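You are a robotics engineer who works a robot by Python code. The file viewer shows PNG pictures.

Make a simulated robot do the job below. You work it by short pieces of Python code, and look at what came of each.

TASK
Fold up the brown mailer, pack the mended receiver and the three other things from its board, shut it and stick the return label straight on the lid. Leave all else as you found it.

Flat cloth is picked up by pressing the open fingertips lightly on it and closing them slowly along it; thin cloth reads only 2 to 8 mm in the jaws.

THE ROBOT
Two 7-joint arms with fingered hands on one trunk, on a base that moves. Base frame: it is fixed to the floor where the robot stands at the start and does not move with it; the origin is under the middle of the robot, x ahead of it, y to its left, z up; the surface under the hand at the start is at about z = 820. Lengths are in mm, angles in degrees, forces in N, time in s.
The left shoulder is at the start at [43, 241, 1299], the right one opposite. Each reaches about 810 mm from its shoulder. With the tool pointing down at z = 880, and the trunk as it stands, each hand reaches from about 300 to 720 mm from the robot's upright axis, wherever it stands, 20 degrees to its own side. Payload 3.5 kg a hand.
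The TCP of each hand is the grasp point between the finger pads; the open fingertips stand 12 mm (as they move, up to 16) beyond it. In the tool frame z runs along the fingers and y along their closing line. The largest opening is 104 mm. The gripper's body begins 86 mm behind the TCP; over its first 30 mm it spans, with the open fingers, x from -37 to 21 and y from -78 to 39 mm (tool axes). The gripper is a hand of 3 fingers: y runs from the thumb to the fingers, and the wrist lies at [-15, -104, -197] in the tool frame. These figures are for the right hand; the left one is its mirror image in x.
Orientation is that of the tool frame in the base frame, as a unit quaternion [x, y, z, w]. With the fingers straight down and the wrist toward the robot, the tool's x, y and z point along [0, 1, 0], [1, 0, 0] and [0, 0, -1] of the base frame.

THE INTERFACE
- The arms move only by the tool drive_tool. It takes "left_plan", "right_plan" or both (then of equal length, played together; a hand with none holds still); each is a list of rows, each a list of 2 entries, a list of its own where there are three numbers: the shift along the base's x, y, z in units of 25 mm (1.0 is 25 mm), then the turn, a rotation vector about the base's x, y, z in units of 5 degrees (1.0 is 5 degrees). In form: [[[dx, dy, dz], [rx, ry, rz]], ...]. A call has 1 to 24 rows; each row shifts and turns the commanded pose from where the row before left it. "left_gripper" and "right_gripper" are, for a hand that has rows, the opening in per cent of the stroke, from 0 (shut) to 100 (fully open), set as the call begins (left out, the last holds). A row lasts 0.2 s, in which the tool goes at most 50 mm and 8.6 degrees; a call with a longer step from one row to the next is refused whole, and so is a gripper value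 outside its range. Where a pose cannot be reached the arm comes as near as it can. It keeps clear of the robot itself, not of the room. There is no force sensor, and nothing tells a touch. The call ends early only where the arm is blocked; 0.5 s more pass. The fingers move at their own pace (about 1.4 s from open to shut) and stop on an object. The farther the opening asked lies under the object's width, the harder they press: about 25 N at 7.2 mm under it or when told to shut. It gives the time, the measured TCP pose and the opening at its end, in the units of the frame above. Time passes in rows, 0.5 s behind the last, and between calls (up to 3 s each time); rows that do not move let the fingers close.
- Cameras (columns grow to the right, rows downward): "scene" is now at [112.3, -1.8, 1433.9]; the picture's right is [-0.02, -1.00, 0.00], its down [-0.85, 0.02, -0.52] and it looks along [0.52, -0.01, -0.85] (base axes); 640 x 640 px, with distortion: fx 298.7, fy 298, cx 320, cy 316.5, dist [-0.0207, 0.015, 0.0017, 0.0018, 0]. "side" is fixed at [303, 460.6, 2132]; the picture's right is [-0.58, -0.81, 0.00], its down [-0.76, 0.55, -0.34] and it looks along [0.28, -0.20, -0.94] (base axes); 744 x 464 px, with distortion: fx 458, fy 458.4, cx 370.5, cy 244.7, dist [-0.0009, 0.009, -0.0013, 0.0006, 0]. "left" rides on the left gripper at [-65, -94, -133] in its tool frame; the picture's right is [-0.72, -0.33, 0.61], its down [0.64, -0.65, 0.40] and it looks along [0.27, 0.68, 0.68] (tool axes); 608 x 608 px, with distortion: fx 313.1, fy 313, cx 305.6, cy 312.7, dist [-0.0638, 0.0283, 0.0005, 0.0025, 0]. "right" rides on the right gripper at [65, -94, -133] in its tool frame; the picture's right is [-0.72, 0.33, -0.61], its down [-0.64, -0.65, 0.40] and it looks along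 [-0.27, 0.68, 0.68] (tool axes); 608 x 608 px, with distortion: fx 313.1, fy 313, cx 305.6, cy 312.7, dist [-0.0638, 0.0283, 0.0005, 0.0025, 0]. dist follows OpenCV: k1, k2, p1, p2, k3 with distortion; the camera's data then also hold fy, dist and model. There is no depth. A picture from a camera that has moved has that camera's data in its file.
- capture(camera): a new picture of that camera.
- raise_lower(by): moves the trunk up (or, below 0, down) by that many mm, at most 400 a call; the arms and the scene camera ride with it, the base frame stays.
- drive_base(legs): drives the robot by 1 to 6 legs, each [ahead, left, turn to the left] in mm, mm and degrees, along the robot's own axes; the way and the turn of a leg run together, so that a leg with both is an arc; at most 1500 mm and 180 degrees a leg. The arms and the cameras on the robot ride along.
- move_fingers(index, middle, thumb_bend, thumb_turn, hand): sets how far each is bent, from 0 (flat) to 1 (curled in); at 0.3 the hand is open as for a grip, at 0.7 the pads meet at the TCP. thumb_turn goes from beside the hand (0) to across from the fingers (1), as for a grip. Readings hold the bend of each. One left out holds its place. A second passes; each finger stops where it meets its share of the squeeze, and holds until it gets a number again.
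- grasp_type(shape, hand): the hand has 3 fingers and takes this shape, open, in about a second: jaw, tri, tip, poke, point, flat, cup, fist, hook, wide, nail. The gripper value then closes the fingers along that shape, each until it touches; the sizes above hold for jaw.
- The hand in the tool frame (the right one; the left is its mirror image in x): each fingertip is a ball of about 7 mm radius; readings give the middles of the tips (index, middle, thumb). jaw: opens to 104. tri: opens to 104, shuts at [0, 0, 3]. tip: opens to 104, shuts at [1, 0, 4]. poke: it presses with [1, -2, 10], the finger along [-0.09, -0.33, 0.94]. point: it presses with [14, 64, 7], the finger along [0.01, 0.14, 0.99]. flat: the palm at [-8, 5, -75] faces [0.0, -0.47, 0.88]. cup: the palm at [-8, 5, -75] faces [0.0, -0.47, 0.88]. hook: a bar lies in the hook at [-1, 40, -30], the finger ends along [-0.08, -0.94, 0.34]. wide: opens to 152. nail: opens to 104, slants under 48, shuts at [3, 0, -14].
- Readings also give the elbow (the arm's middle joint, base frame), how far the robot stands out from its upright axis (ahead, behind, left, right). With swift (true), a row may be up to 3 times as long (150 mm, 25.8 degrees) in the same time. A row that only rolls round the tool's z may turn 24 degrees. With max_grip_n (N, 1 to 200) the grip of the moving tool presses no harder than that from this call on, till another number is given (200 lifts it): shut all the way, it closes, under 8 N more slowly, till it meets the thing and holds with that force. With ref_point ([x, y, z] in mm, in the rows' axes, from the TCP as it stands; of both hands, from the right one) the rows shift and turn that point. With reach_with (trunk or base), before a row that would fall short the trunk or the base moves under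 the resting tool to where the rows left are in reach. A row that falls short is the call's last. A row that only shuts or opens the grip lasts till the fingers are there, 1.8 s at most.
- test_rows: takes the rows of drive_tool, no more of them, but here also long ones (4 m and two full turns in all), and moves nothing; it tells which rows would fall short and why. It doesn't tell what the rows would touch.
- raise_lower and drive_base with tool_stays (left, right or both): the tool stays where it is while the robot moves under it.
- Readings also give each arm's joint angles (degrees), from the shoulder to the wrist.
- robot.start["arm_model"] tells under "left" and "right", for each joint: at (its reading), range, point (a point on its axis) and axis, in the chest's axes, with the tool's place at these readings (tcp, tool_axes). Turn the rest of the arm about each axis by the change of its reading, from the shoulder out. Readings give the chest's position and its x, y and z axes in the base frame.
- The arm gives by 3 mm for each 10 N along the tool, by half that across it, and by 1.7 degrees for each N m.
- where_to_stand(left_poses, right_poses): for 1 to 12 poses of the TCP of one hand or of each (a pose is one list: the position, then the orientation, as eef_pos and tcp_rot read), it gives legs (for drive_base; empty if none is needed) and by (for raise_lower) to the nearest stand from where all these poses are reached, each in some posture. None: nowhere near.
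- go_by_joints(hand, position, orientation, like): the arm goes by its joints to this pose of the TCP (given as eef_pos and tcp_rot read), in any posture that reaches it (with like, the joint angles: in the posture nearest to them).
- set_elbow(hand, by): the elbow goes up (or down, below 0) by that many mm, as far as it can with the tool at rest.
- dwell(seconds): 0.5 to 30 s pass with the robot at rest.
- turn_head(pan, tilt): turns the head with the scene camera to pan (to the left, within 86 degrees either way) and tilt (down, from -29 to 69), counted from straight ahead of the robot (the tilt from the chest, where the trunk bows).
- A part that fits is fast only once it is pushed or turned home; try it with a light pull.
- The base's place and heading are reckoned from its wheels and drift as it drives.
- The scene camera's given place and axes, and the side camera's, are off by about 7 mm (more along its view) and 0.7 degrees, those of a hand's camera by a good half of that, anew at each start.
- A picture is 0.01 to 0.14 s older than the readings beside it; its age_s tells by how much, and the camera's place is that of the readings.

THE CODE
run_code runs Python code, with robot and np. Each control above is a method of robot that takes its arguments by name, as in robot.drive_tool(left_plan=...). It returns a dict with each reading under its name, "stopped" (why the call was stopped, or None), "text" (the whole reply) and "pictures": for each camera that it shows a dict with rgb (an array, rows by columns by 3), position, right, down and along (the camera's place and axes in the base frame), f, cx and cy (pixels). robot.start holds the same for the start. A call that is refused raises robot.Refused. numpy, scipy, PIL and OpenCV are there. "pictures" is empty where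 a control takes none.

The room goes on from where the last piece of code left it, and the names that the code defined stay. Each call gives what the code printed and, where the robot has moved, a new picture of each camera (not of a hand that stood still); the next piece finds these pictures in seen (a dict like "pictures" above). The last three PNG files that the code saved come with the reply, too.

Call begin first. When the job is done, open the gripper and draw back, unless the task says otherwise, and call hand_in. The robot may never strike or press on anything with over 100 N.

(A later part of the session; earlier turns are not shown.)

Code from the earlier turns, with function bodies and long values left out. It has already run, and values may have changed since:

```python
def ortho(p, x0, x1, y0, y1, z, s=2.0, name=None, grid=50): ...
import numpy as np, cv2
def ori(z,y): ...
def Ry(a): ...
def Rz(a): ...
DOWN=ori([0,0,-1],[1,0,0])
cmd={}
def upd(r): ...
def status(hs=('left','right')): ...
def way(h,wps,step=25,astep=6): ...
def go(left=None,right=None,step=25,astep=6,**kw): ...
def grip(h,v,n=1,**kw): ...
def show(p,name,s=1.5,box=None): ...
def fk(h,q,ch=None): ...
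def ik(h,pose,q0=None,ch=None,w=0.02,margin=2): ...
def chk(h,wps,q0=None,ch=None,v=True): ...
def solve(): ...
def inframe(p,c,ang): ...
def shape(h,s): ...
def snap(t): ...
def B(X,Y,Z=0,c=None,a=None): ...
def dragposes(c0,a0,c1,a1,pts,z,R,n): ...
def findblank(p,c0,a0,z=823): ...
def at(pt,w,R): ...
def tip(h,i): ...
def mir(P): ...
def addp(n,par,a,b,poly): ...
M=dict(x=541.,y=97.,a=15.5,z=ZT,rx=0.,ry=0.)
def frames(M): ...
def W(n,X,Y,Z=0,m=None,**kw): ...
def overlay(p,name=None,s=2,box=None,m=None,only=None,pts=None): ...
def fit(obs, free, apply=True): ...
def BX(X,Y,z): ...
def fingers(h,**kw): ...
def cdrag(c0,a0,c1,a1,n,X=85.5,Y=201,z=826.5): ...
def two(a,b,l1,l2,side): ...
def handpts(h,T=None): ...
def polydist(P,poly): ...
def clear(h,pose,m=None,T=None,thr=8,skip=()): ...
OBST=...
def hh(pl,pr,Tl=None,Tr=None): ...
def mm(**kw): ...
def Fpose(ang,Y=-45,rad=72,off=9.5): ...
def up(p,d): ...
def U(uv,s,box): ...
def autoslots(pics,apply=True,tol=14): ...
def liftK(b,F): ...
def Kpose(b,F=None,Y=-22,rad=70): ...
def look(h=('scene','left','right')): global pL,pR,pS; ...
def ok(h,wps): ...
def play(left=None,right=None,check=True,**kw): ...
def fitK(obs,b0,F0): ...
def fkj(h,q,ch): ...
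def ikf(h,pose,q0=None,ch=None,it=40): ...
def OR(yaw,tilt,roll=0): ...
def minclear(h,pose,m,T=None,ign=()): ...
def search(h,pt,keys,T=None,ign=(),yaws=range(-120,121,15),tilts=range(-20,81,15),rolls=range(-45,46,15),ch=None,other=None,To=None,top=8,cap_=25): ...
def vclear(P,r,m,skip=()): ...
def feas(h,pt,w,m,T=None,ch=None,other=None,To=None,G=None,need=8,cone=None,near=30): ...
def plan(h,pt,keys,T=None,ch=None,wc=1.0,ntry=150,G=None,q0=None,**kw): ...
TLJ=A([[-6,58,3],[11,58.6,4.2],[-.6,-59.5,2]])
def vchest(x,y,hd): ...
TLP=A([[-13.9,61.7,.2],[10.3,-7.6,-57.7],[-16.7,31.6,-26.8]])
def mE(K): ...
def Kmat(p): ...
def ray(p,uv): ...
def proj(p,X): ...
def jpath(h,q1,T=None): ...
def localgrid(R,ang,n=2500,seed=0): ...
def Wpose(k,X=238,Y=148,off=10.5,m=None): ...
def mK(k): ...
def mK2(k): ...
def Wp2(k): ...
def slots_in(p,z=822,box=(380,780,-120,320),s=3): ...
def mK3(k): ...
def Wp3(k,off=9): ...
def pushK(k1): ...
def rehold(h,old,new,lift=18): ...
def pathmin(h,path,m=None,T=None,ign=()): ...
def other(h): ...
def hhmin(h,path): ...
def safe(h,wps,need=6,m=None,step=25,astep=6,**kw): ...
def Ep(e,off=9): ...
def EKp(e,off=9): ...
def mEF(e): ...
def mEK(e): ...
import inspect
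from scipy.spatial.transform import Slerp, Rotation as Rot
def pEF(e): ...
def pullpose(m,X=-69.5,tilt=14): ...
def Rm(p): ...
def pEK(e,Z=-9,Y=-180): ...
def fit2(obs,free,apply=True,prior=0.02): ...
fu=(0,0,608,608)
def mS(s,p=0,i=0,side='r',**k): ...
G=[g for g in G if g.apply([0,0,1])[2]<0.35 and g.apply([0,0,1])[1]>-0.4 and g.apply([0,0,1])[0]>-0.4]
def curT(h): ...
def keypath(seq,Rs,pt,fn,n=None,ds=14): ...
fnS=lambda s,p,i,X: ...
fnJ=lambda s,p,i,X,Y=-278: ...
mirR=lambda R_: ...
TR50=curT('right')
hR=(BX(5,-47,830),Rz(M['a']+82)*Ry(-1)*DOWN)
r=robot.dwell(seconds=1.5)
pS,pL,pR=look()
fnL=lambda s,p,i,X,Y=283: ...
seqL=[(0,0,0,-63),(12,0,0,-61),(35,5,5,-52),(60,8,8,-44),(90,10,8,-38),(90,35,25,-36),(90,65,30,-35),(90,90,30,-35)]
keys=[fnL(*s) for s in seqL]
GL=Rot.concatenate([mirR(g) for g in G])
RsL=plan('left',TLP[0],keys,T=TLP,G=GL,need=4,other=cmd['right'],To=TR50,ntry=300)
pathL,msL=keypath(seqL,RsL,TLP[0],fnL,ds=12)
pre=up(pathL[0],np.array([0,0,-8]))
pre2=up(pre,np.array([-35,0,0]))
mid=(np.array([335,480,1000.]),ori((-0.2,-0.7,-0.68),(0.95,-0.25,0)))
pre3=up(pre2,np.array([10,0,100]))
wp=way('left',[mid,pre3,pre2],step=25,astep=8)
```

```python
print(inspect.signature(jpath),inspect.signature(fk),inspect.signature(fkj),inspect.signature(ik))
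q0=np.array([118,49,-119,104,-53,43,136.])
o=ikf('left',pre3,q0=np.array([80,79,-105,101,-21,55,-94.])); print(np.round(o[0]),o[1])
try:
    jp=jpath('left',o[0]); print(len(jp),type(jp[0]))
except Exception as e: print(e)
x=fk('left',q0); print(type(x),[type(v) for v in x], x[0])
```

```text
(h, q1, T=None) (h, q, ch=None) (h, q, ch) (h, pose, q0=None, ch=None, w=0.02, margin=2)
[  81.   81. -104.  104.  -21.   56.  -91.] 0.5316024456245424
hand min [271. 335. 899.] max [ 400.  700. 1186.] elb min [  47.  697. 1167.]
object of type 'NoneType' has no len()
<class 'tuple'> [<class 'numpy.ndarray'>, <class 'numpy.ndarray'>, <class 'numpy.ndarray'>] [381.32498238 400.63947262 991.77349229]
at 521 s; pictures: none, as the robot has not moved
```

```python
def qnow(h):
    r=robot.dwell(seconds=0.5); upd(r); return np.array(r[h+'_joint angles'])
def jposes(h,qa,qb,end=None,n=None):
    n=n or int(np.ceil(np.abs(qb-qa).max()/6))
    out=[]
    for t in np.arange(1,n+1)/n:
        f_=fk(h,qa+(qb-qa)*t); Rr=f_[1]
        out.append((f_[0],Rot.from_matrix(Rr)))
    # blend the model's offsets at both ends
    a=fk(h,qa); d0=cmd[h][0]-a[0]; r0=(cmd[h][1]*Rot.from_matrix(a[1]).inv()).as_rotvec()
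    d1=np.zeros(3); r1=np.zeros(3)
    if end is not None: d1=end[0]-out[-1][0]; r1=(end[1]*out[-1][1].inv()).as_rotvec()
    return [(p+d0*(1-t)+d1*t, Rot.from_rotvec(r0*(1-t)+r1*t)*R_) for (p,R_),t in zip(out,np.arange(1,n+1)/n)]
print(Rot.from_matrix(x[1]).apply([0,0,1]),cmd['left'][1].apply([0,0,1]),Rot.from_matrix(x[1]).apply([0,1,0]))
wp=jposes('left',q0,o[0],pre3)
for p in wp[::4]: print(np.round(p[0]),np.round(p[1].apply([0,0,1]),2),np.round(p[1].apply([0,1,0]),2))
print(pathmin('left',wp),ok('left',wp[1::2]))
```

```text
[-0.00388443 -0.02439307 -0.9996949 ] [ 0.00311693 -0.01717181 -0.9998477 ] [ 0.18413339 -0.98262598  0.02326111]
[384. 404. 986.] [ 0.04 -0.02 -1.  ] [ 0.11 -0.99  0.03]
[383. 417. 970.] [ 0.19 -0.08 -0.98] [-0.16 -0.99  0.05]
[381. 427. 957.] [ 0.33 -0.19 -0.93] [-0.41 -0.91  0.04]
[379. 435. 948.] [ 0.45 -0.32 -0.83] [-0.61 -0.79 -0.02]
[376. 441. 942.] [ 0.53 -0.48 -0.7 ] [-0.75 -0.65 -0.12]
[370. 446. 941.] [ 0.57 -0.63 -0.53] [-0.82 -0.51 -0.27]
[361. 453. 944.] [ 0.56 -0.76 -0.34] [-0.8  -0.39 -0.45]
[348. 461. 950.] [ 0.5  -0.85 -0.14] [-0.71 -0.31 -0.63]
[332. 471. 957.] [ 0.4  -0.92  0.04] [-0.54 -0.27 -0.8 ]
[313. 484. 964.] [ 0.26 -0.95  0.18] [-0.31 -0.25 -0.92]
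(40, '') True
at 521 s; pictures: scene, side
```

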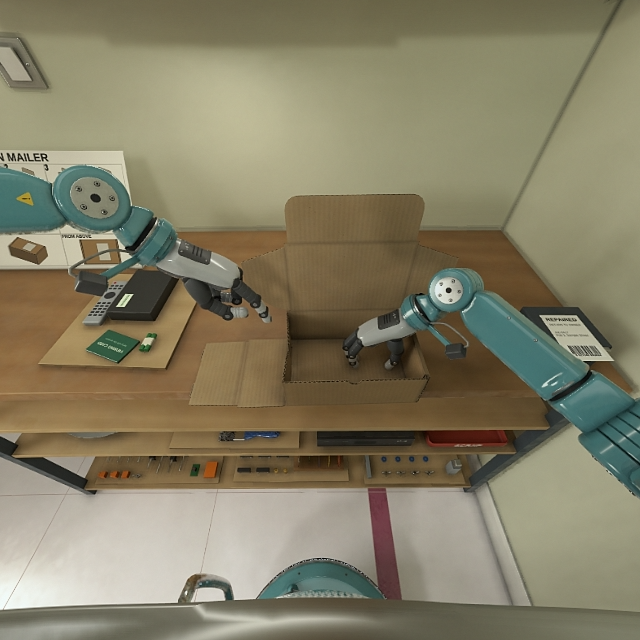

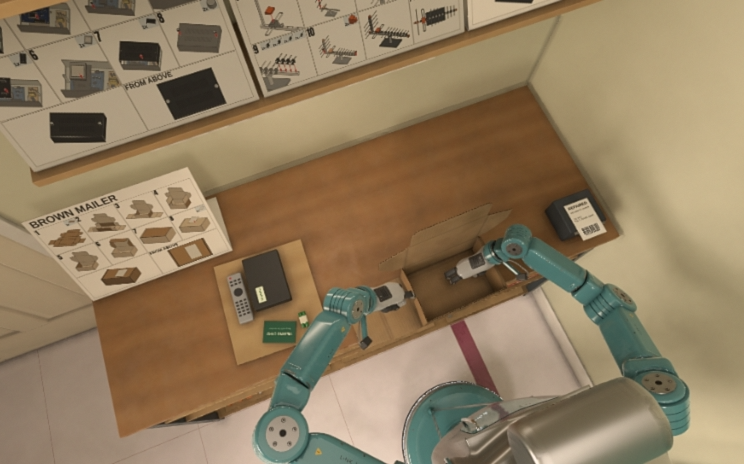

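```python
r=play(left=wp)
r=safe('left',[pre2],need=8,step=25)
r=go(left=pre,step=10)
pS,pL,pR=look(); overlay(pS,'s.png',4,(80,300,330,460)); print(curT('left'), ok('left',pathL[::3]))
```

```text
left p [307.9 488.7 966.3] z [ 0.21 -0.96  0.2 ] y [-0.24 -0.25 -0.94] err [0.4 1.4 0.1] [ 0.2 -0.2 -0.2] w 0.1 point q [60, 81, -80, 104, -26, 57, -87] elb [  39.  780. 1151.]
left p [299.  487.5 866. ] z [ 0.21 -0.96  0.2 ] y [-0.25 -0.25 -0.94] err [ 1.5  0.2 -0.2] [-0.  -0.1 -0.3] w 0.1 point q [51, 71, -85, 90, -22, 56, -103] elb [  61.  763. 1108.]
left p [332.4 486.  866.1] z [ 0.21 -0.96  0.2 ] y [-0.25 -0.25 -0.94] err [-0.2 -1.3 -0.1] [ 0.2 -0.  -0.2] w 0.1 point q [56, 66, -87, 83, -22, 59, -101] elb [  89.  750. 1101.]
[[-13.   62.9  -0.4]
 [ 10.   -7.8 -56.6]
 [-17.6  30.3 -27.6]] True
at 533 s; pictures: scene, left, side, s.png
```

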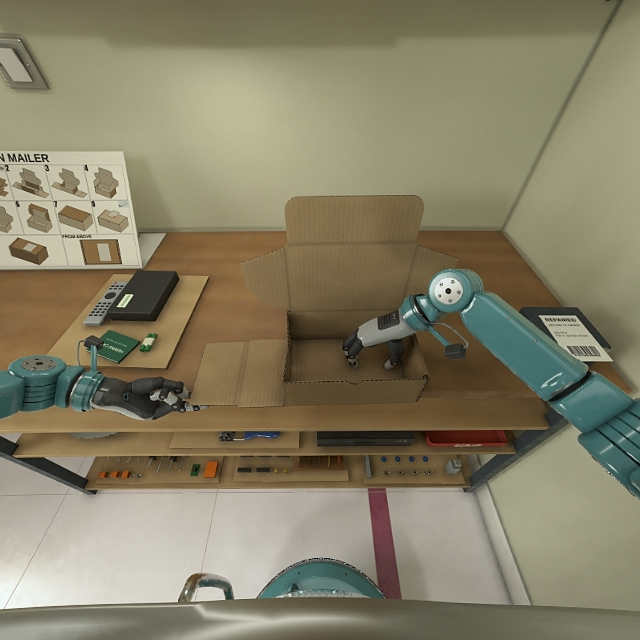

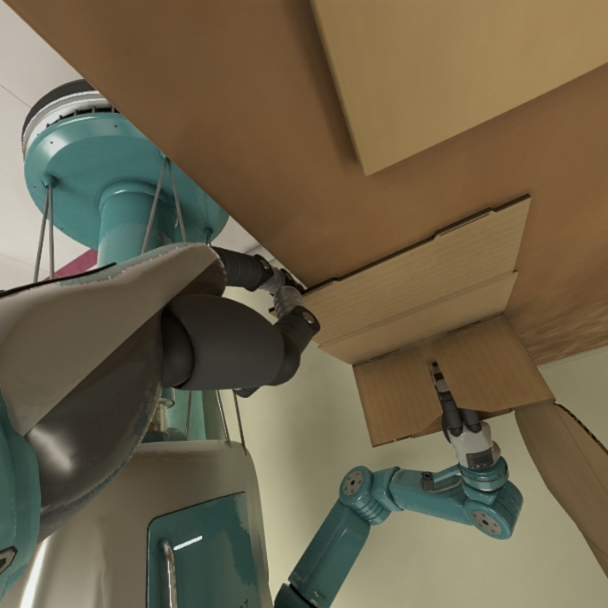

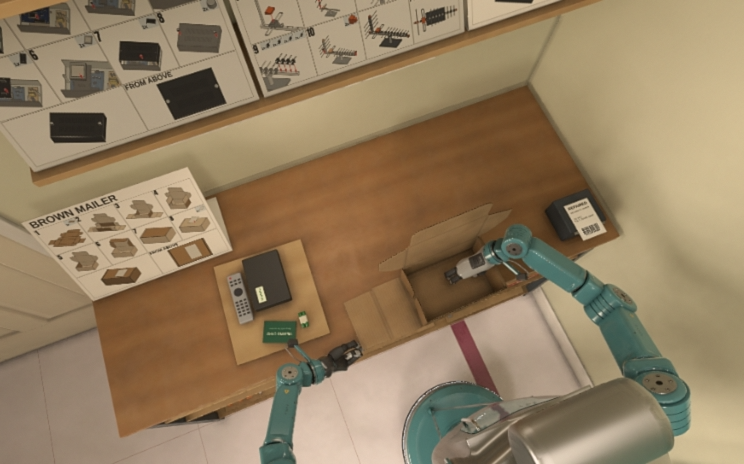

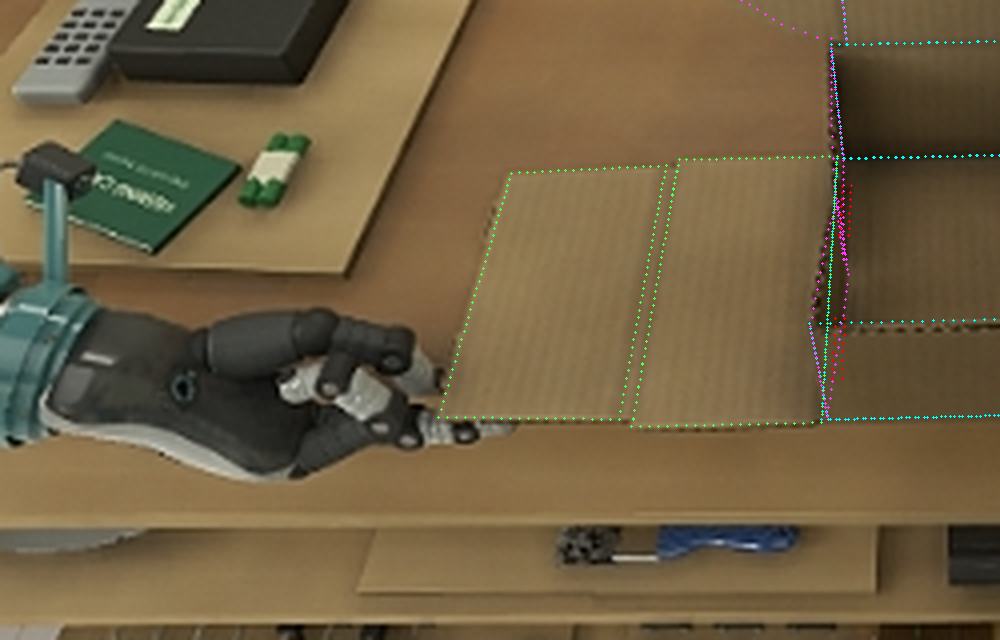

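```python
k45=next(i for i,m in enumerate(msL) if m['Sl']>=45)
r=play(left=pathL[:k45+1])
pS,pL,pR=look(); overlay(pS,'s.png',4,(130,240,450,440),m=msL[k45]); overlay(pL,'l.png',1.5,m=msL[k45]); status()
```

```text
left p [ 349.4  429.7 1004.4] z [ 0.25 -0.96  0.12] y [-0.24 -0.18 -0.95] err [ 1.  -0.4  1.2] [ 0.  -0.2 -0. ] w 95.9 point q [73, 74, -83, 109, -38, 49, -65] elb [  75.  769. 1158.]
left p [ 349.4  429.7 1004.4] z [ 0.25 -0.96  0.12] y [-0.24 -0.18 -0.95] err [ 1.  -0.4  1.2] [ 0.  -0.2 -0. ] w 95.9 point q [73, 74, -83, 109, -38, 49, -65] elb [  75.  769. 1158.]
right p [406.2 144.7 835.3] z [ 0.    0.01 -1.  ] y [0.11 0.99 0.01] err [-1.8 -0.8  5.3] [-0.5  0.  -0. ] w 51.5 jaw q [48, 27, -44, 86, 73, -75, -48] elb [ 175. -113.  999.]
at 536 s; pictures: scene, left, side, s.png, l.png
```

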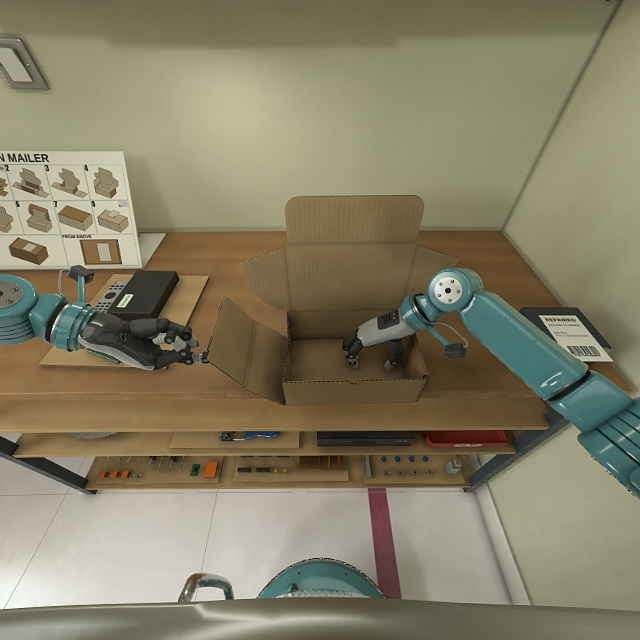

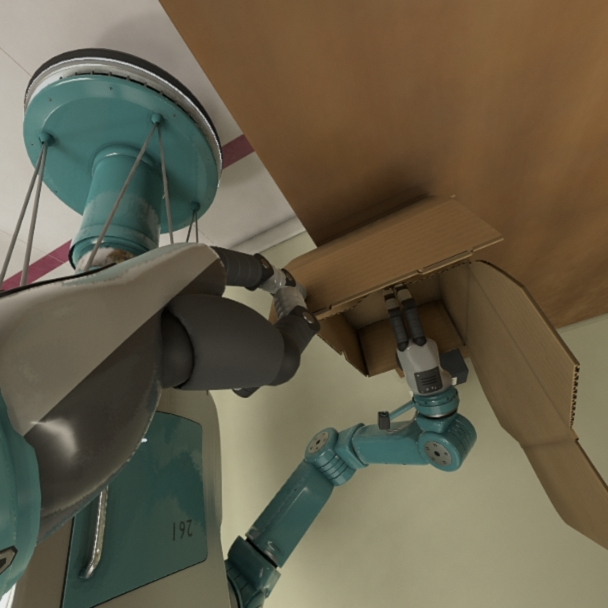

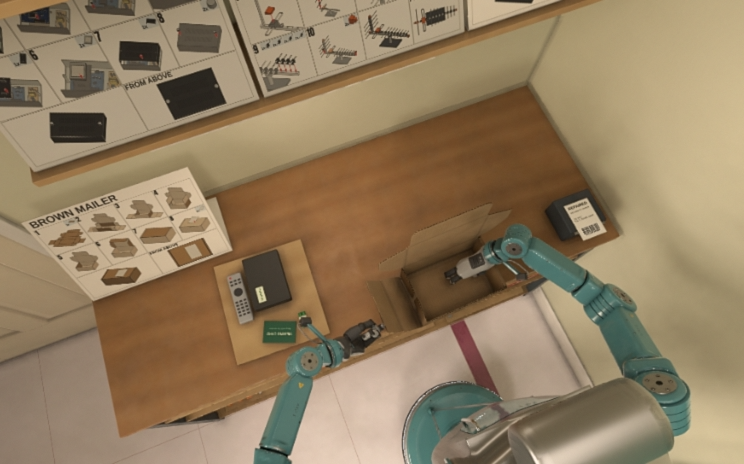

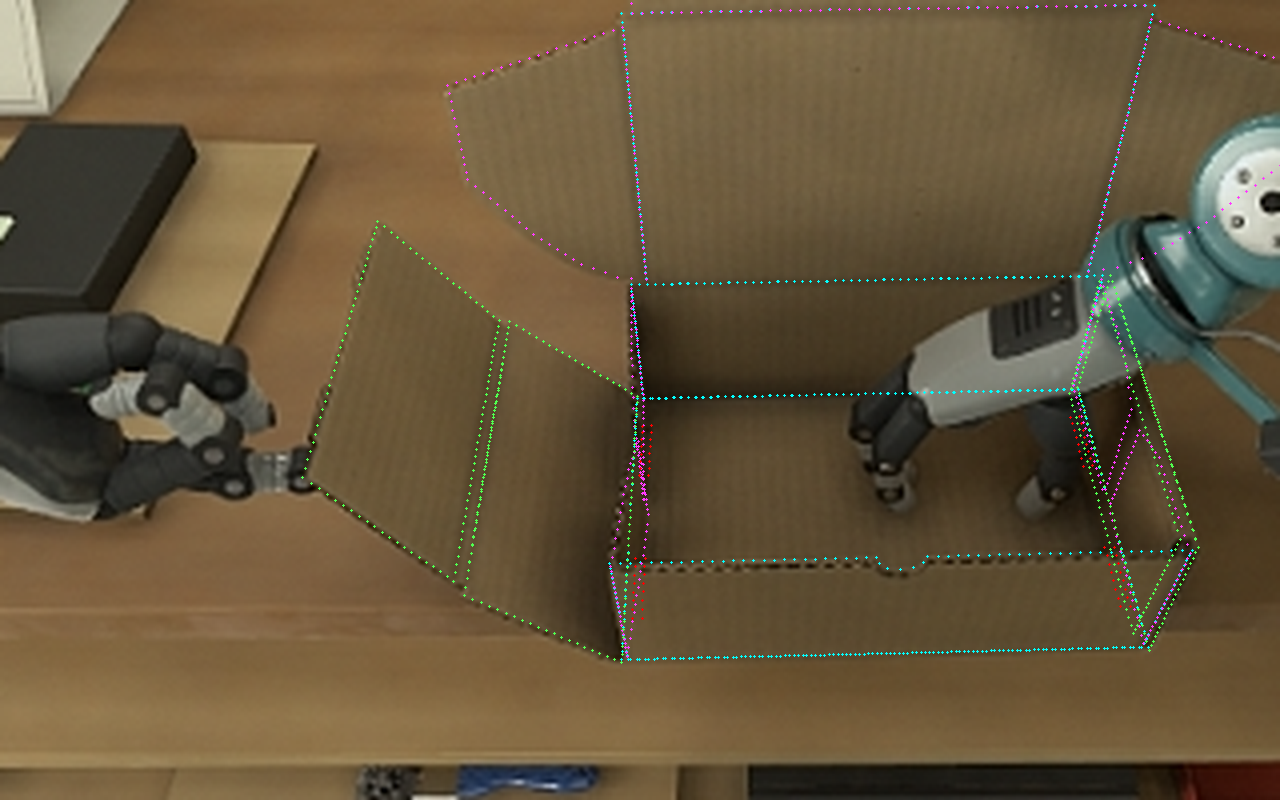

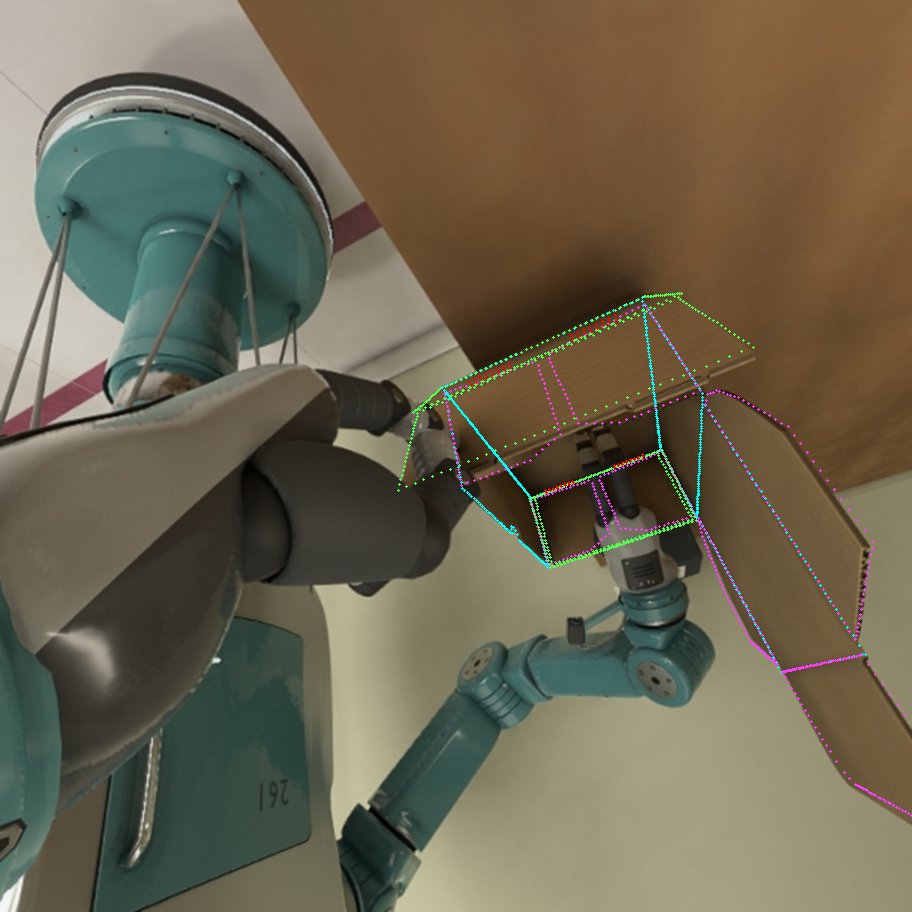

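```python
k=next(i for i,m in enumerate(msL) if m['Pl']>=64)
r=play(left=pathL[k45+1:k+1])
pS,pL,pR=look(); overlay(pS,'s.png',4,(200,220,450,420),m=msL[k]); overlay(pR,'r.png',1.5,m=msL[k]); status()
```

```text
left p [368.5 198.9 961.9] z [ 0.16 -0.7  -0.7 ] y [-0.28  0.65 -0.71] err [-1.   0.2  1. ] [ 0.2 -0.1 -0.4] w 95.9 point q [107, 12, -106, 94, -77, 67, 6] elb [ 274.  526. 1238.]
left p [368.5 198.9 961.9] z [ 0.16 -0.7  -0.7 ] y [-0.28  0.65 -0.71] err [-1.   0.2  1. ] [ 0.2 -0.1 -0.4] w 95.9 point q [107, 12, -106, 94, -77, 67, 6] elb [ 274.  526. 1238.]
right p [406.2 144.8 835.6] z [ 0.    0.01 -1.  ] y [0.11 0.99 0.01] err [-1.8 -0.8  5.6] [-0.5  0.  -0. ] w 52.3 jaw q [49, 27, -45, 86, 73, -74, -48] elb [ 176. -115. 1001.]
at 541 s; pictures: scene, left, side, s.png, r.png
```

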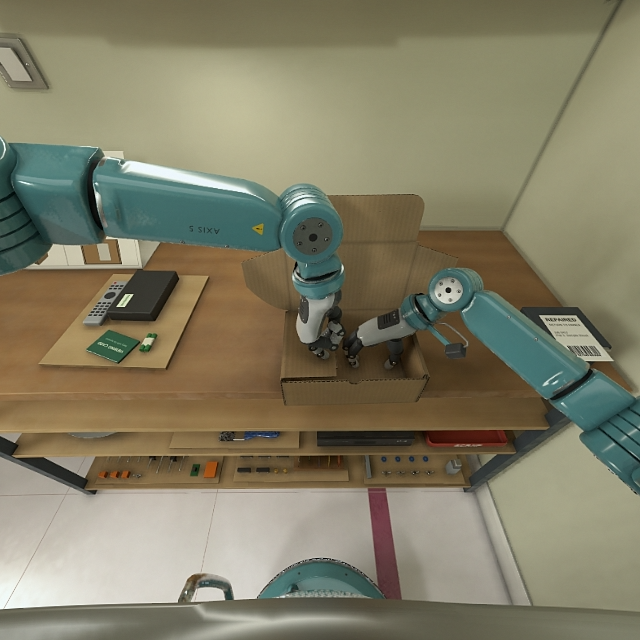

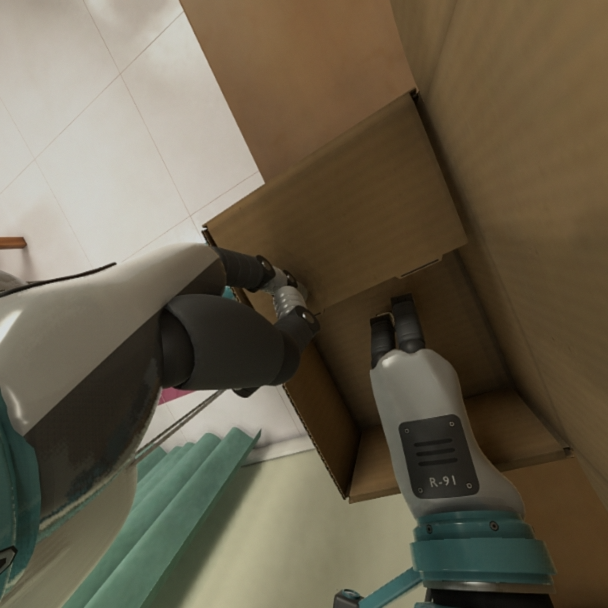

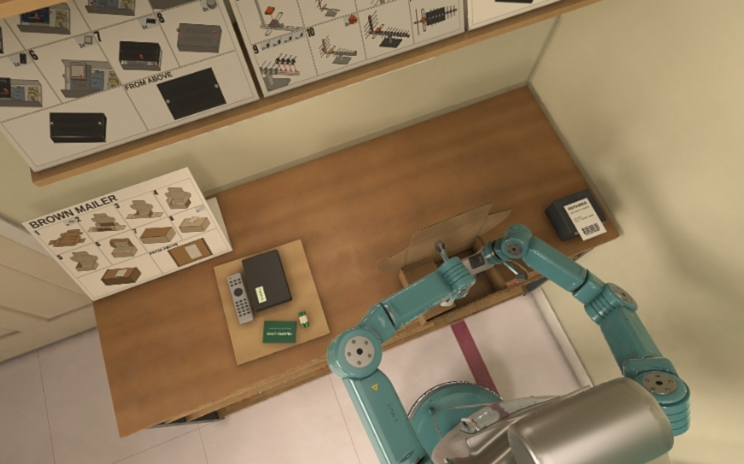

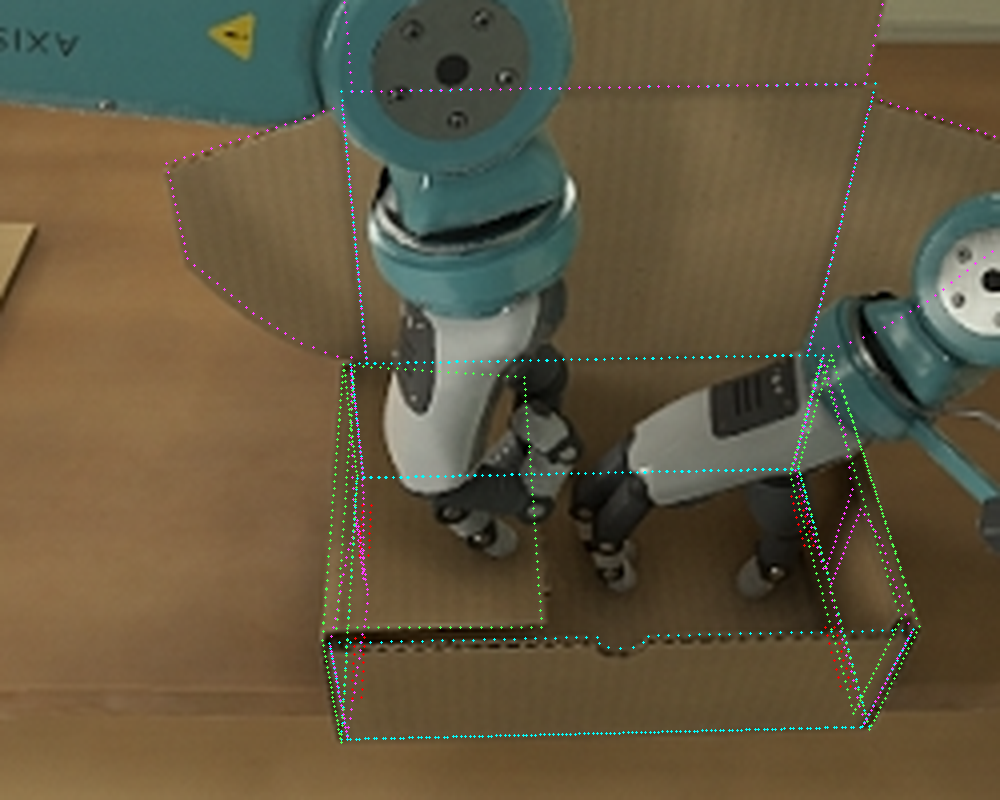

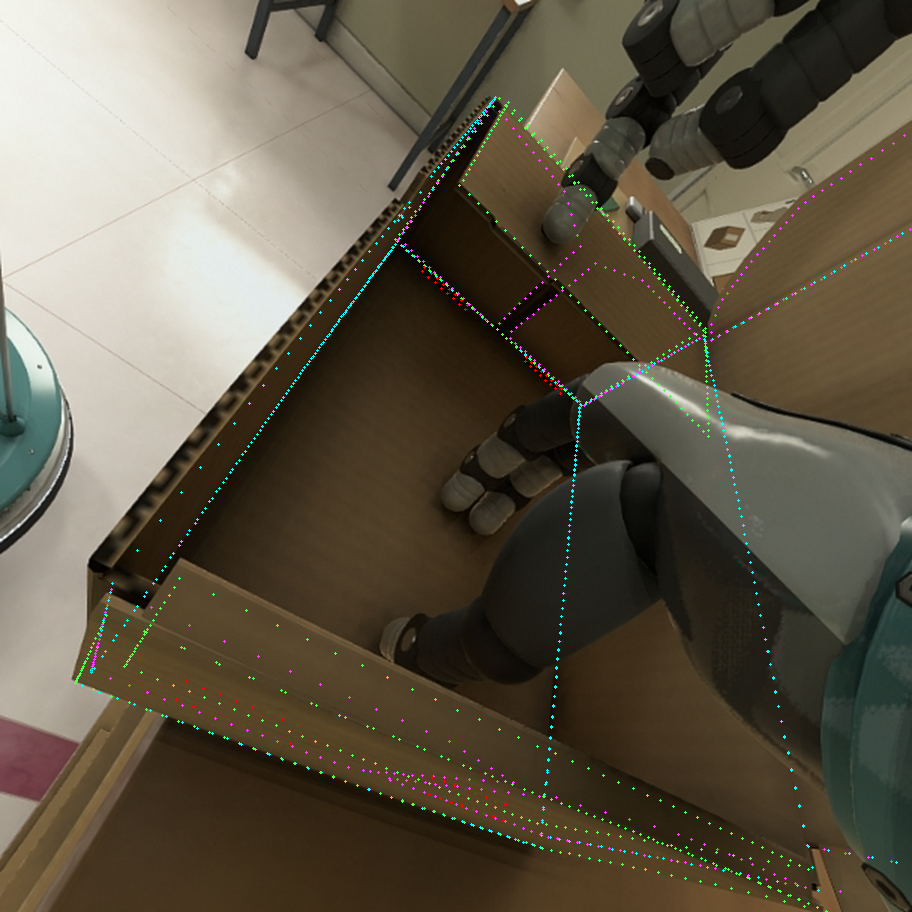

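```python
k2=next(i for i,m in enumerate(msL) if m['Pl']>=81)
print([hh(p,cmd['right'],TLP,TR50) for p in pathL[k:]],[minclear('left',p,m,TLP,('Il:index',)) for p,m in zip(pathL[k:],msL[k:])])
r=play(left=pathL[k+1:k2+1]+[pathL[k2]]*2)
back=[p for p,m in zip(pathL[:k2],msL) if m['Pl']>=22][::-1]
r=play(left=back)
r=go(left=up(cmd['left'],np.array([-10,75,20])),step=15)
M.update(Sl=66,Pl=58,Il=12)
pS,pL,pR=look(); overlay(pS,'s.png',4,(200,220,450,420)); overlay(pL,'l.png',1.5)
```

```text
[(59, 'index', 'indexP'), (53, 'thumbP', 'palm'), (43, 'thumbP', 'palm'), (36, 'thumbP', 'palm')] [(29, 'T:cam'), (28, 'Il:indexP'), (26, 'Il:indexP'), (22, 'F:middleP')]
left p [367.9 191.4 934.2] z [ 0.18 -0.59 -0.79] y [-0.26  0.74 -0.62] err [-0.2 -2.3  1. ] [0.1 0.  0.2] w 0.0 point q [107, 4, -109, 89, -79, 71, 9] elb [ 278.  484. 1235.]
left p [ 362.2  247.2 1027. ] z [ 0.09 -0.91 -0.4 ] y [-0.21  0.38 -0.9 ] err [ 0.3 -0.9 -0.3] [ 0.1 -0.1 -0.2] w 95.8 point q [104, 36, -96, 108, -72, 59, -11] elb [ 235.  640. 1219.]
left p [ 352.1  322.5 1048.3] z [ 0.09 -0.91 -0.4 ] y [-0.21  0.38 -0.9 ] err [ 0.2 -0.5  1. ] [ 0.1 -0.2 -0.1] w 95.8 point q [105, 49, -94, 114, -68, 64, -18] elb [ 193.  694. 1223.]
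at 546 s; pictures: scene, left, side, s.png, l.png
```

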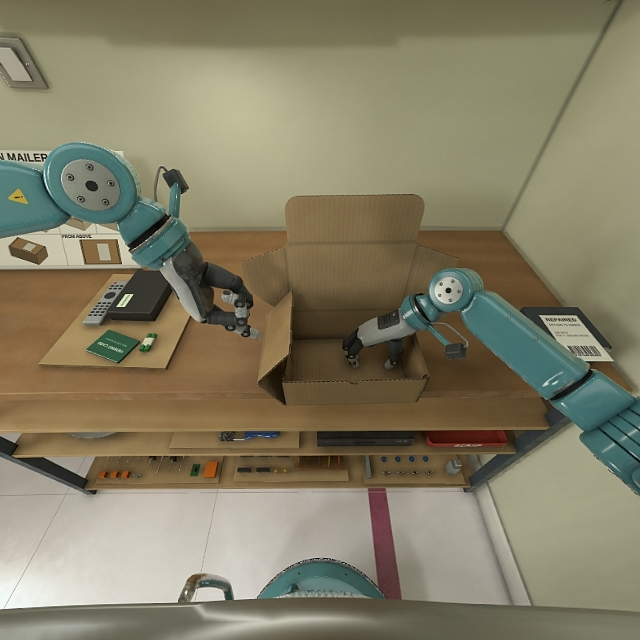

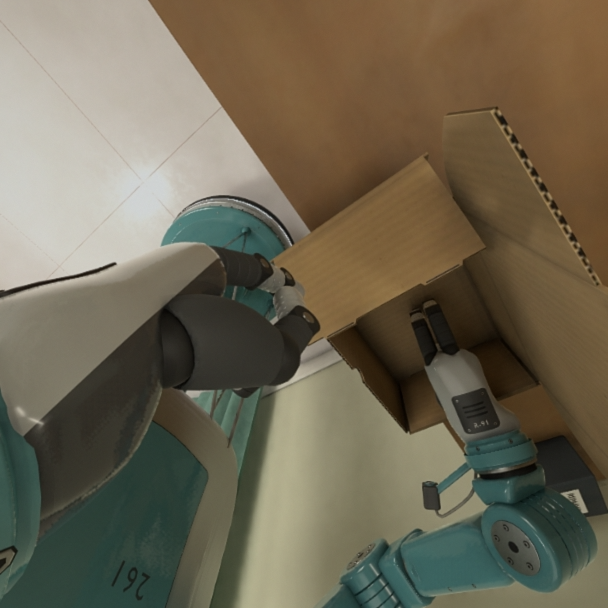

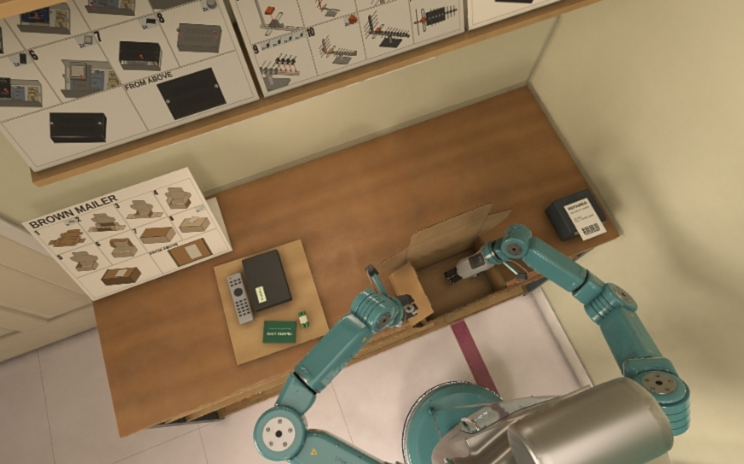

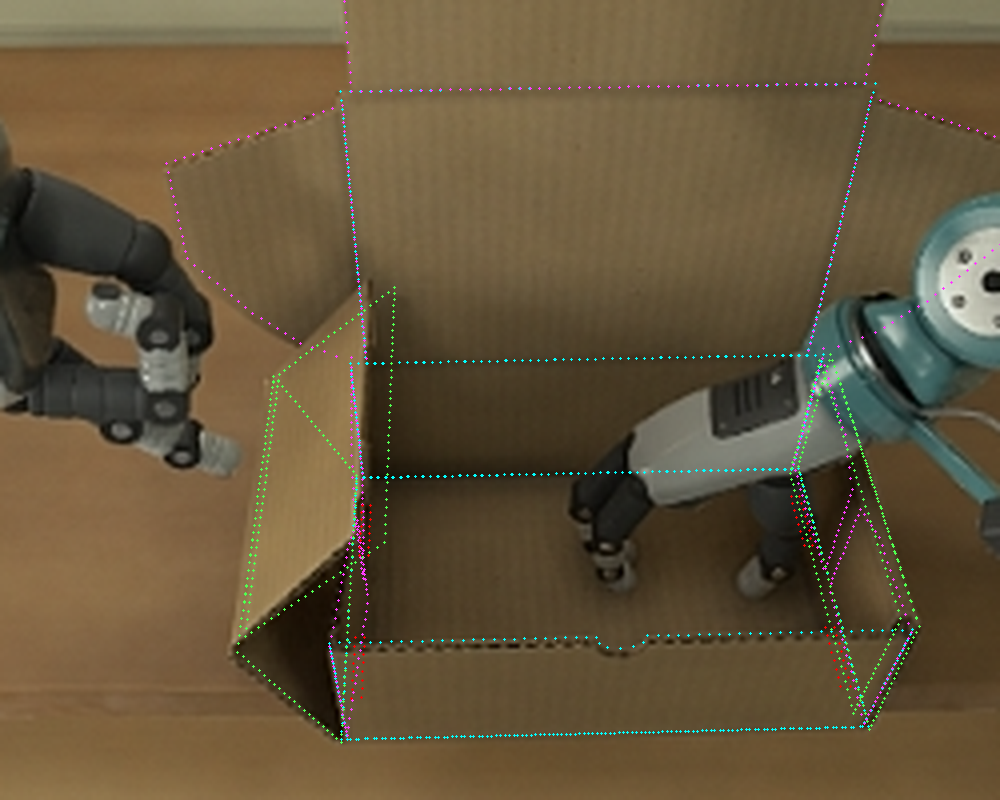

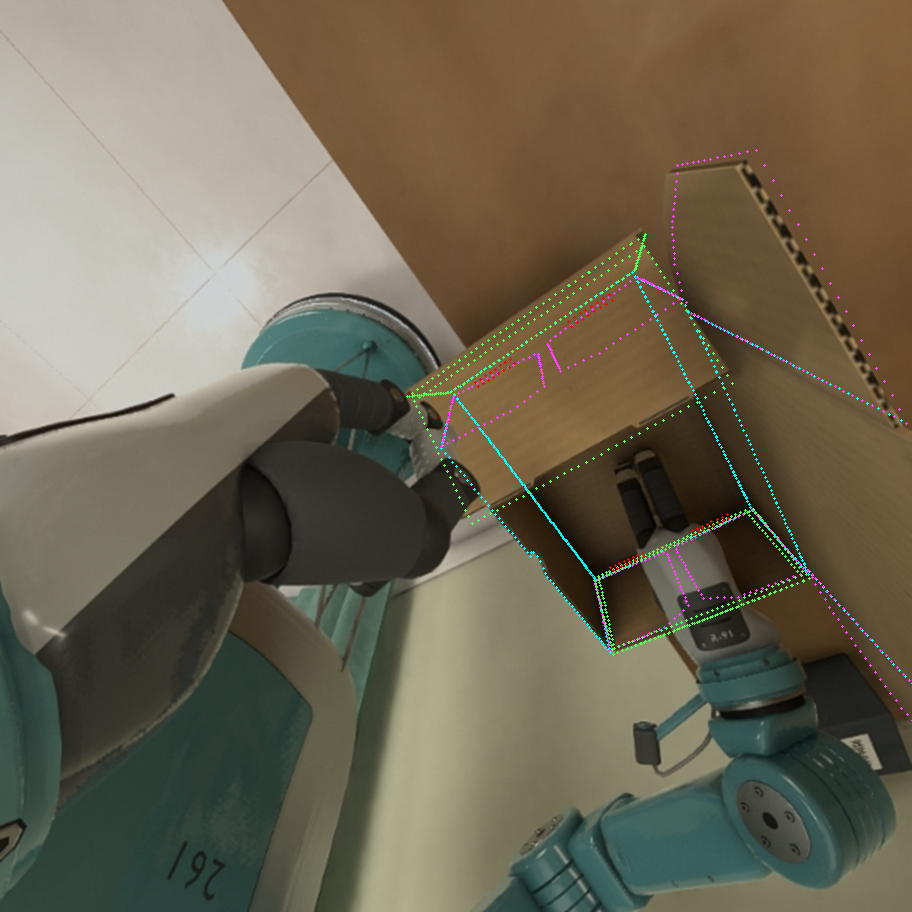

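```python
b=(200,220,450,420)
obs=[(pS,'Il',73,302.5,U((370,280),4,b)),(pS,'Il',-73,302.5,U((357,535),4,b)),(pS,'Sl',-80,211,U((232,650),4,b)),(pL,'Il',73,302.5,U((728,371),1.5,fu)),(pL,'Sl',80,211,U((641,230),1.5,fu))]
fit2(obs,['Sl','Il'])
RJL=Rz(M['a']-90)*DOWN
FTL=(TLJ[0]+TLJ[1])/2
fnJL=lambda s,p,i,X,Y=278:(W('Il',X,Y,-9,m=mS(s,p,i,'l')),mS(s,p,i,'l'))
seqJ=[(M['Sl'],M['Pl'],M['Il'],-8),(80,60,20,-8),(90,62,28,-8),(90,85,35,-8),(90,90,50,-8)]
pathJ,msJ=keypath(seqJ,[RJL]*5,FTL,fnJL,ds=10)
for p,m in list(zip(pathJ,msJ))[::2]:
    print(np.round(p[0]),round(m['Sl']),round(m['Pl']),round(m['Il']),clear('left',p,m,TLJ,thr=16),hh(p,cmd['right'],TLJ,TR50))
preJ=up(pathJ[0],np.array([0,14,22])); preJ2=up(preJ,np.array([-20,15,30]))
q0=qnow('left'); o=ikf('left',preJ2,q0=np.array([118,49,-119,104,-53,43,136.])); print(np.round(o[0]),o[1])
wp=jposes('left',q0,o[0],preJ2)
print(pathmin('left',wp,T=TLJ),ok('left',wp[1::2]+[preJ]+pathJ[::4]))
```

```text
{'Sl': np.float64(63.9), 'Il': np.float64(7.9)} res [ 0.7 -0.1  0.3 -0.1 -0.2  1.   1.  -0.7  0.8 -0.6]
[386. 377. 962.] 64 58 8 {'Il:index': 1, 'Il:middle': 0} (134, 'middle', 'palm')
[386. 357. 957.] 70 59 13 {'Il:index': 1, 'Il:middle': 0} (113, 'middle', 'palm')
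[387. 338. 950.] 77 60 18 {'Il:index': 1, 'Il:middle': 0} (94, 'middle', 'palm')
[387. 324. 941.] 82 60 22 {'Il:index': 1, 'Il:middle': 0} (77, 'middle', 'palm')
[388. 312. 931.] 88 62 26 {'Il:index': 1, 'Il:middle': 0} (63, 'middle', 'indexP')
[388. 306. 917.] 90 68 30 {'Il:index': 1, 'Il:middle': 0} (53, 'middle', 'indexP')
[388. 308. 899.] 90 79 33 {'Il:index': 1, 'Il:middle': 0} (49, 'middle', 'indexP')
[388. 313. 885.] 90 87 40 {'Il:index': 1, 'Il:middle': 0} (49, 'middle', 'indexP')
[388. 321. 873.] 90 90 50 {'Il:index': 1, 'Il:middle': 0} (56, 'middle', 'indexP')
[ 119.   50. -116.  104.  -50.   51.  129.] 0.021242977506775066
(40, '') True
at 546 s; pictures: scene, side
```

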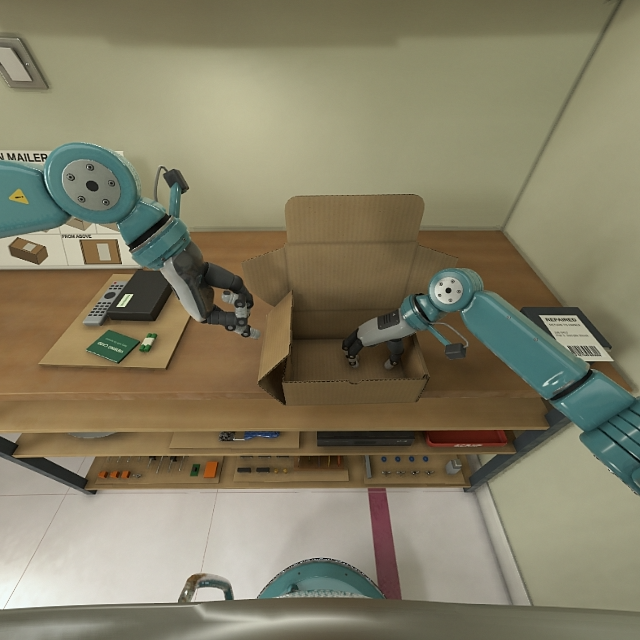

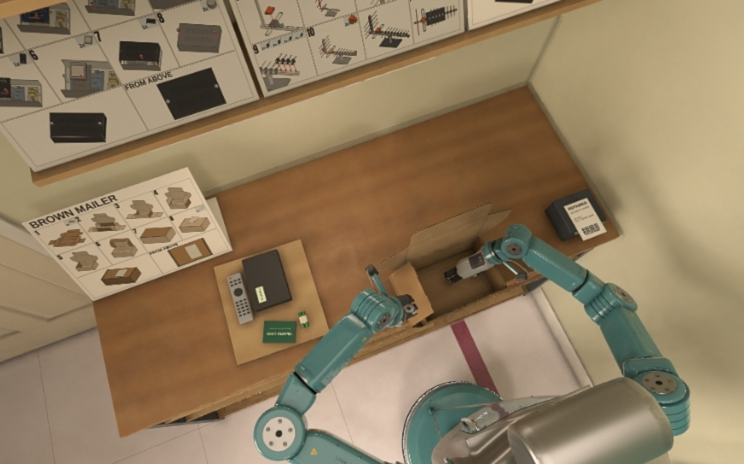

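```python
r=shape('left','jaw'); r=grip('left',100,n=3)
r=play(left=wp)
r=go(left=preJ,step=20)
r=play(left=way('left',[pathJ[0]],step=12)+pathJ[1:]+[pathJ[-1]])
pS,pL,pR=look(); overlay(pR,'r0.png',1.5,m=msJ[-1])
p1=(BX(-8,128,821.5+48),RJL)
r=play(left=way('left',[p1],step=3)+[p1]*3,lg=55,max_grip_n=20)
p2=(BX(-8,127,821.5+35),RJL)
r=play(left=way('left',[p2],step=4))
r=grip('left',0,n=8,max_grip_n=40); print(curT('left'))
r=robot.dwell(seconds=2); upd(r); print(curT('left'),r['left_grip_width'])
pS,pL,pR=look(); overlay(pS,'s.png',4,(200,220,450,420),m=mS(90,90,90,'l')); show(pR,'r.png',3,(230,40,510,320)); status()
```

```text
jaw [[-6.0, 57.9, 2.7], [12.0, 55.6, 4.8], [-1.6, -55.0, 3.0]] [0.3, 0.33, 0.32, 0.96] 98.0
left p [ 352.3  322.5 1048. ] z [ 0.09 -0.91 -0.4 ] y [-0.21  0.38 -0.9 ] err [ 0.3 -0.6  0.7] [ 0.1 -0.2 -0.1] w 103.6 jaw q [105, 49, -94, 113, -68, 64, -18] elb [ 193.  694. 1223.]
left p [ 367.2  403.3 1015.8] z [ 0. -0. -1.] y [ 0.03 -1.    0.  ] err [ 1.3 -2.4  1.9] [-0.1 -0.1 -0.1] w 103.6 jaw q [121, 49, -117, 104, -48, 51, 128] elb [ 181.  699. 1263.]
left p [387.2 387.4 984.9] z [ 0. -0. -1.] y [ 0.02 -1.    0.  ] err [ 1.3 -3.4  1. ] [-0.1 -0.  -0.3] w 103.6 jaw q [115, 44, -117, 98, -49, 48, 126] elb [ 201.  679. 1251.]
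left p [388.8 320.5 873. ] z [ 0.   -0.01 -1.  ] y [ 0.02 -1.    0.01] err [ 1.3 -0.6  0.5] [-0.4 -0.2 -0.3] w 103.8 jaw q [102, 31, -121, 91, -52, 33, 126] elb [ 248.  619. 1199.]
left p [390.1 316.9 869.8] z [ 0.   -0.01 -1.  ] y [ 0.02 -1.    0.01] err [ 0.1 -3.2  0.3] [-0.3 -0.2 -0.3] w 72.1 jaw q [102, 30, -120, 90, -52, 33, 125] elb [ 255.  616. 1198.]
left p [391.  316.2 858.8] z [ 0.   -0.01 -1.  ] y [ 0.03 -1.    0.01] err [ 0.9 -2.9  2.3] [-0.3 -0.2 -0.1] w 60.3 jaw q [100, 30, -121, 89, -52, 32, 124] elb [ 254.  615. 1188.]
left p [389.8 318.1 858.1] z [ 0. -0. -1.] y [ 0.02 -1.    0.  ] err [-0.3 -1.1  1.6] [-0.2 -0.1 -0.3] w 28.7 jaw q [100, 30, -121, 89, -52, 32, 124] elb [ 254.  615. 1188.]
[[-6.3 27.1  3.9]
 [11.4 27.9  2.8]
 [-1.  -6.1  0.4]]
[[-6.1 24.3  3.6]
 [10.6 26.4  3.1]
 [-1.7 -4.2 -0.5]] 26.3
left p [390.2 318.2 857.6] z [ 0. -0. -1.] y [ 0.03 -1.    0.  ] err [ 0.1 -1.   1.1] [-0.2 -0.1 -0.1] w 26.3 jaw q [100, 30, -121, 89, -53, 32, 124] elb [ 251.  615. 1190.]
right p [406.9 145.1 835. ] z [ 0.    0.01 -1.  ] y [0.11 0.99 0.01] err [-1.2 -0.5  5. ] [-0.5 -0.1  0.1] w 52.2 jaw q [49, 27, -45, 86, 73, -74, -48] elb [ 178. -114.  996.]
at 569 s; pictures: scene, left, side, r0.png, s.png, r.png
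```

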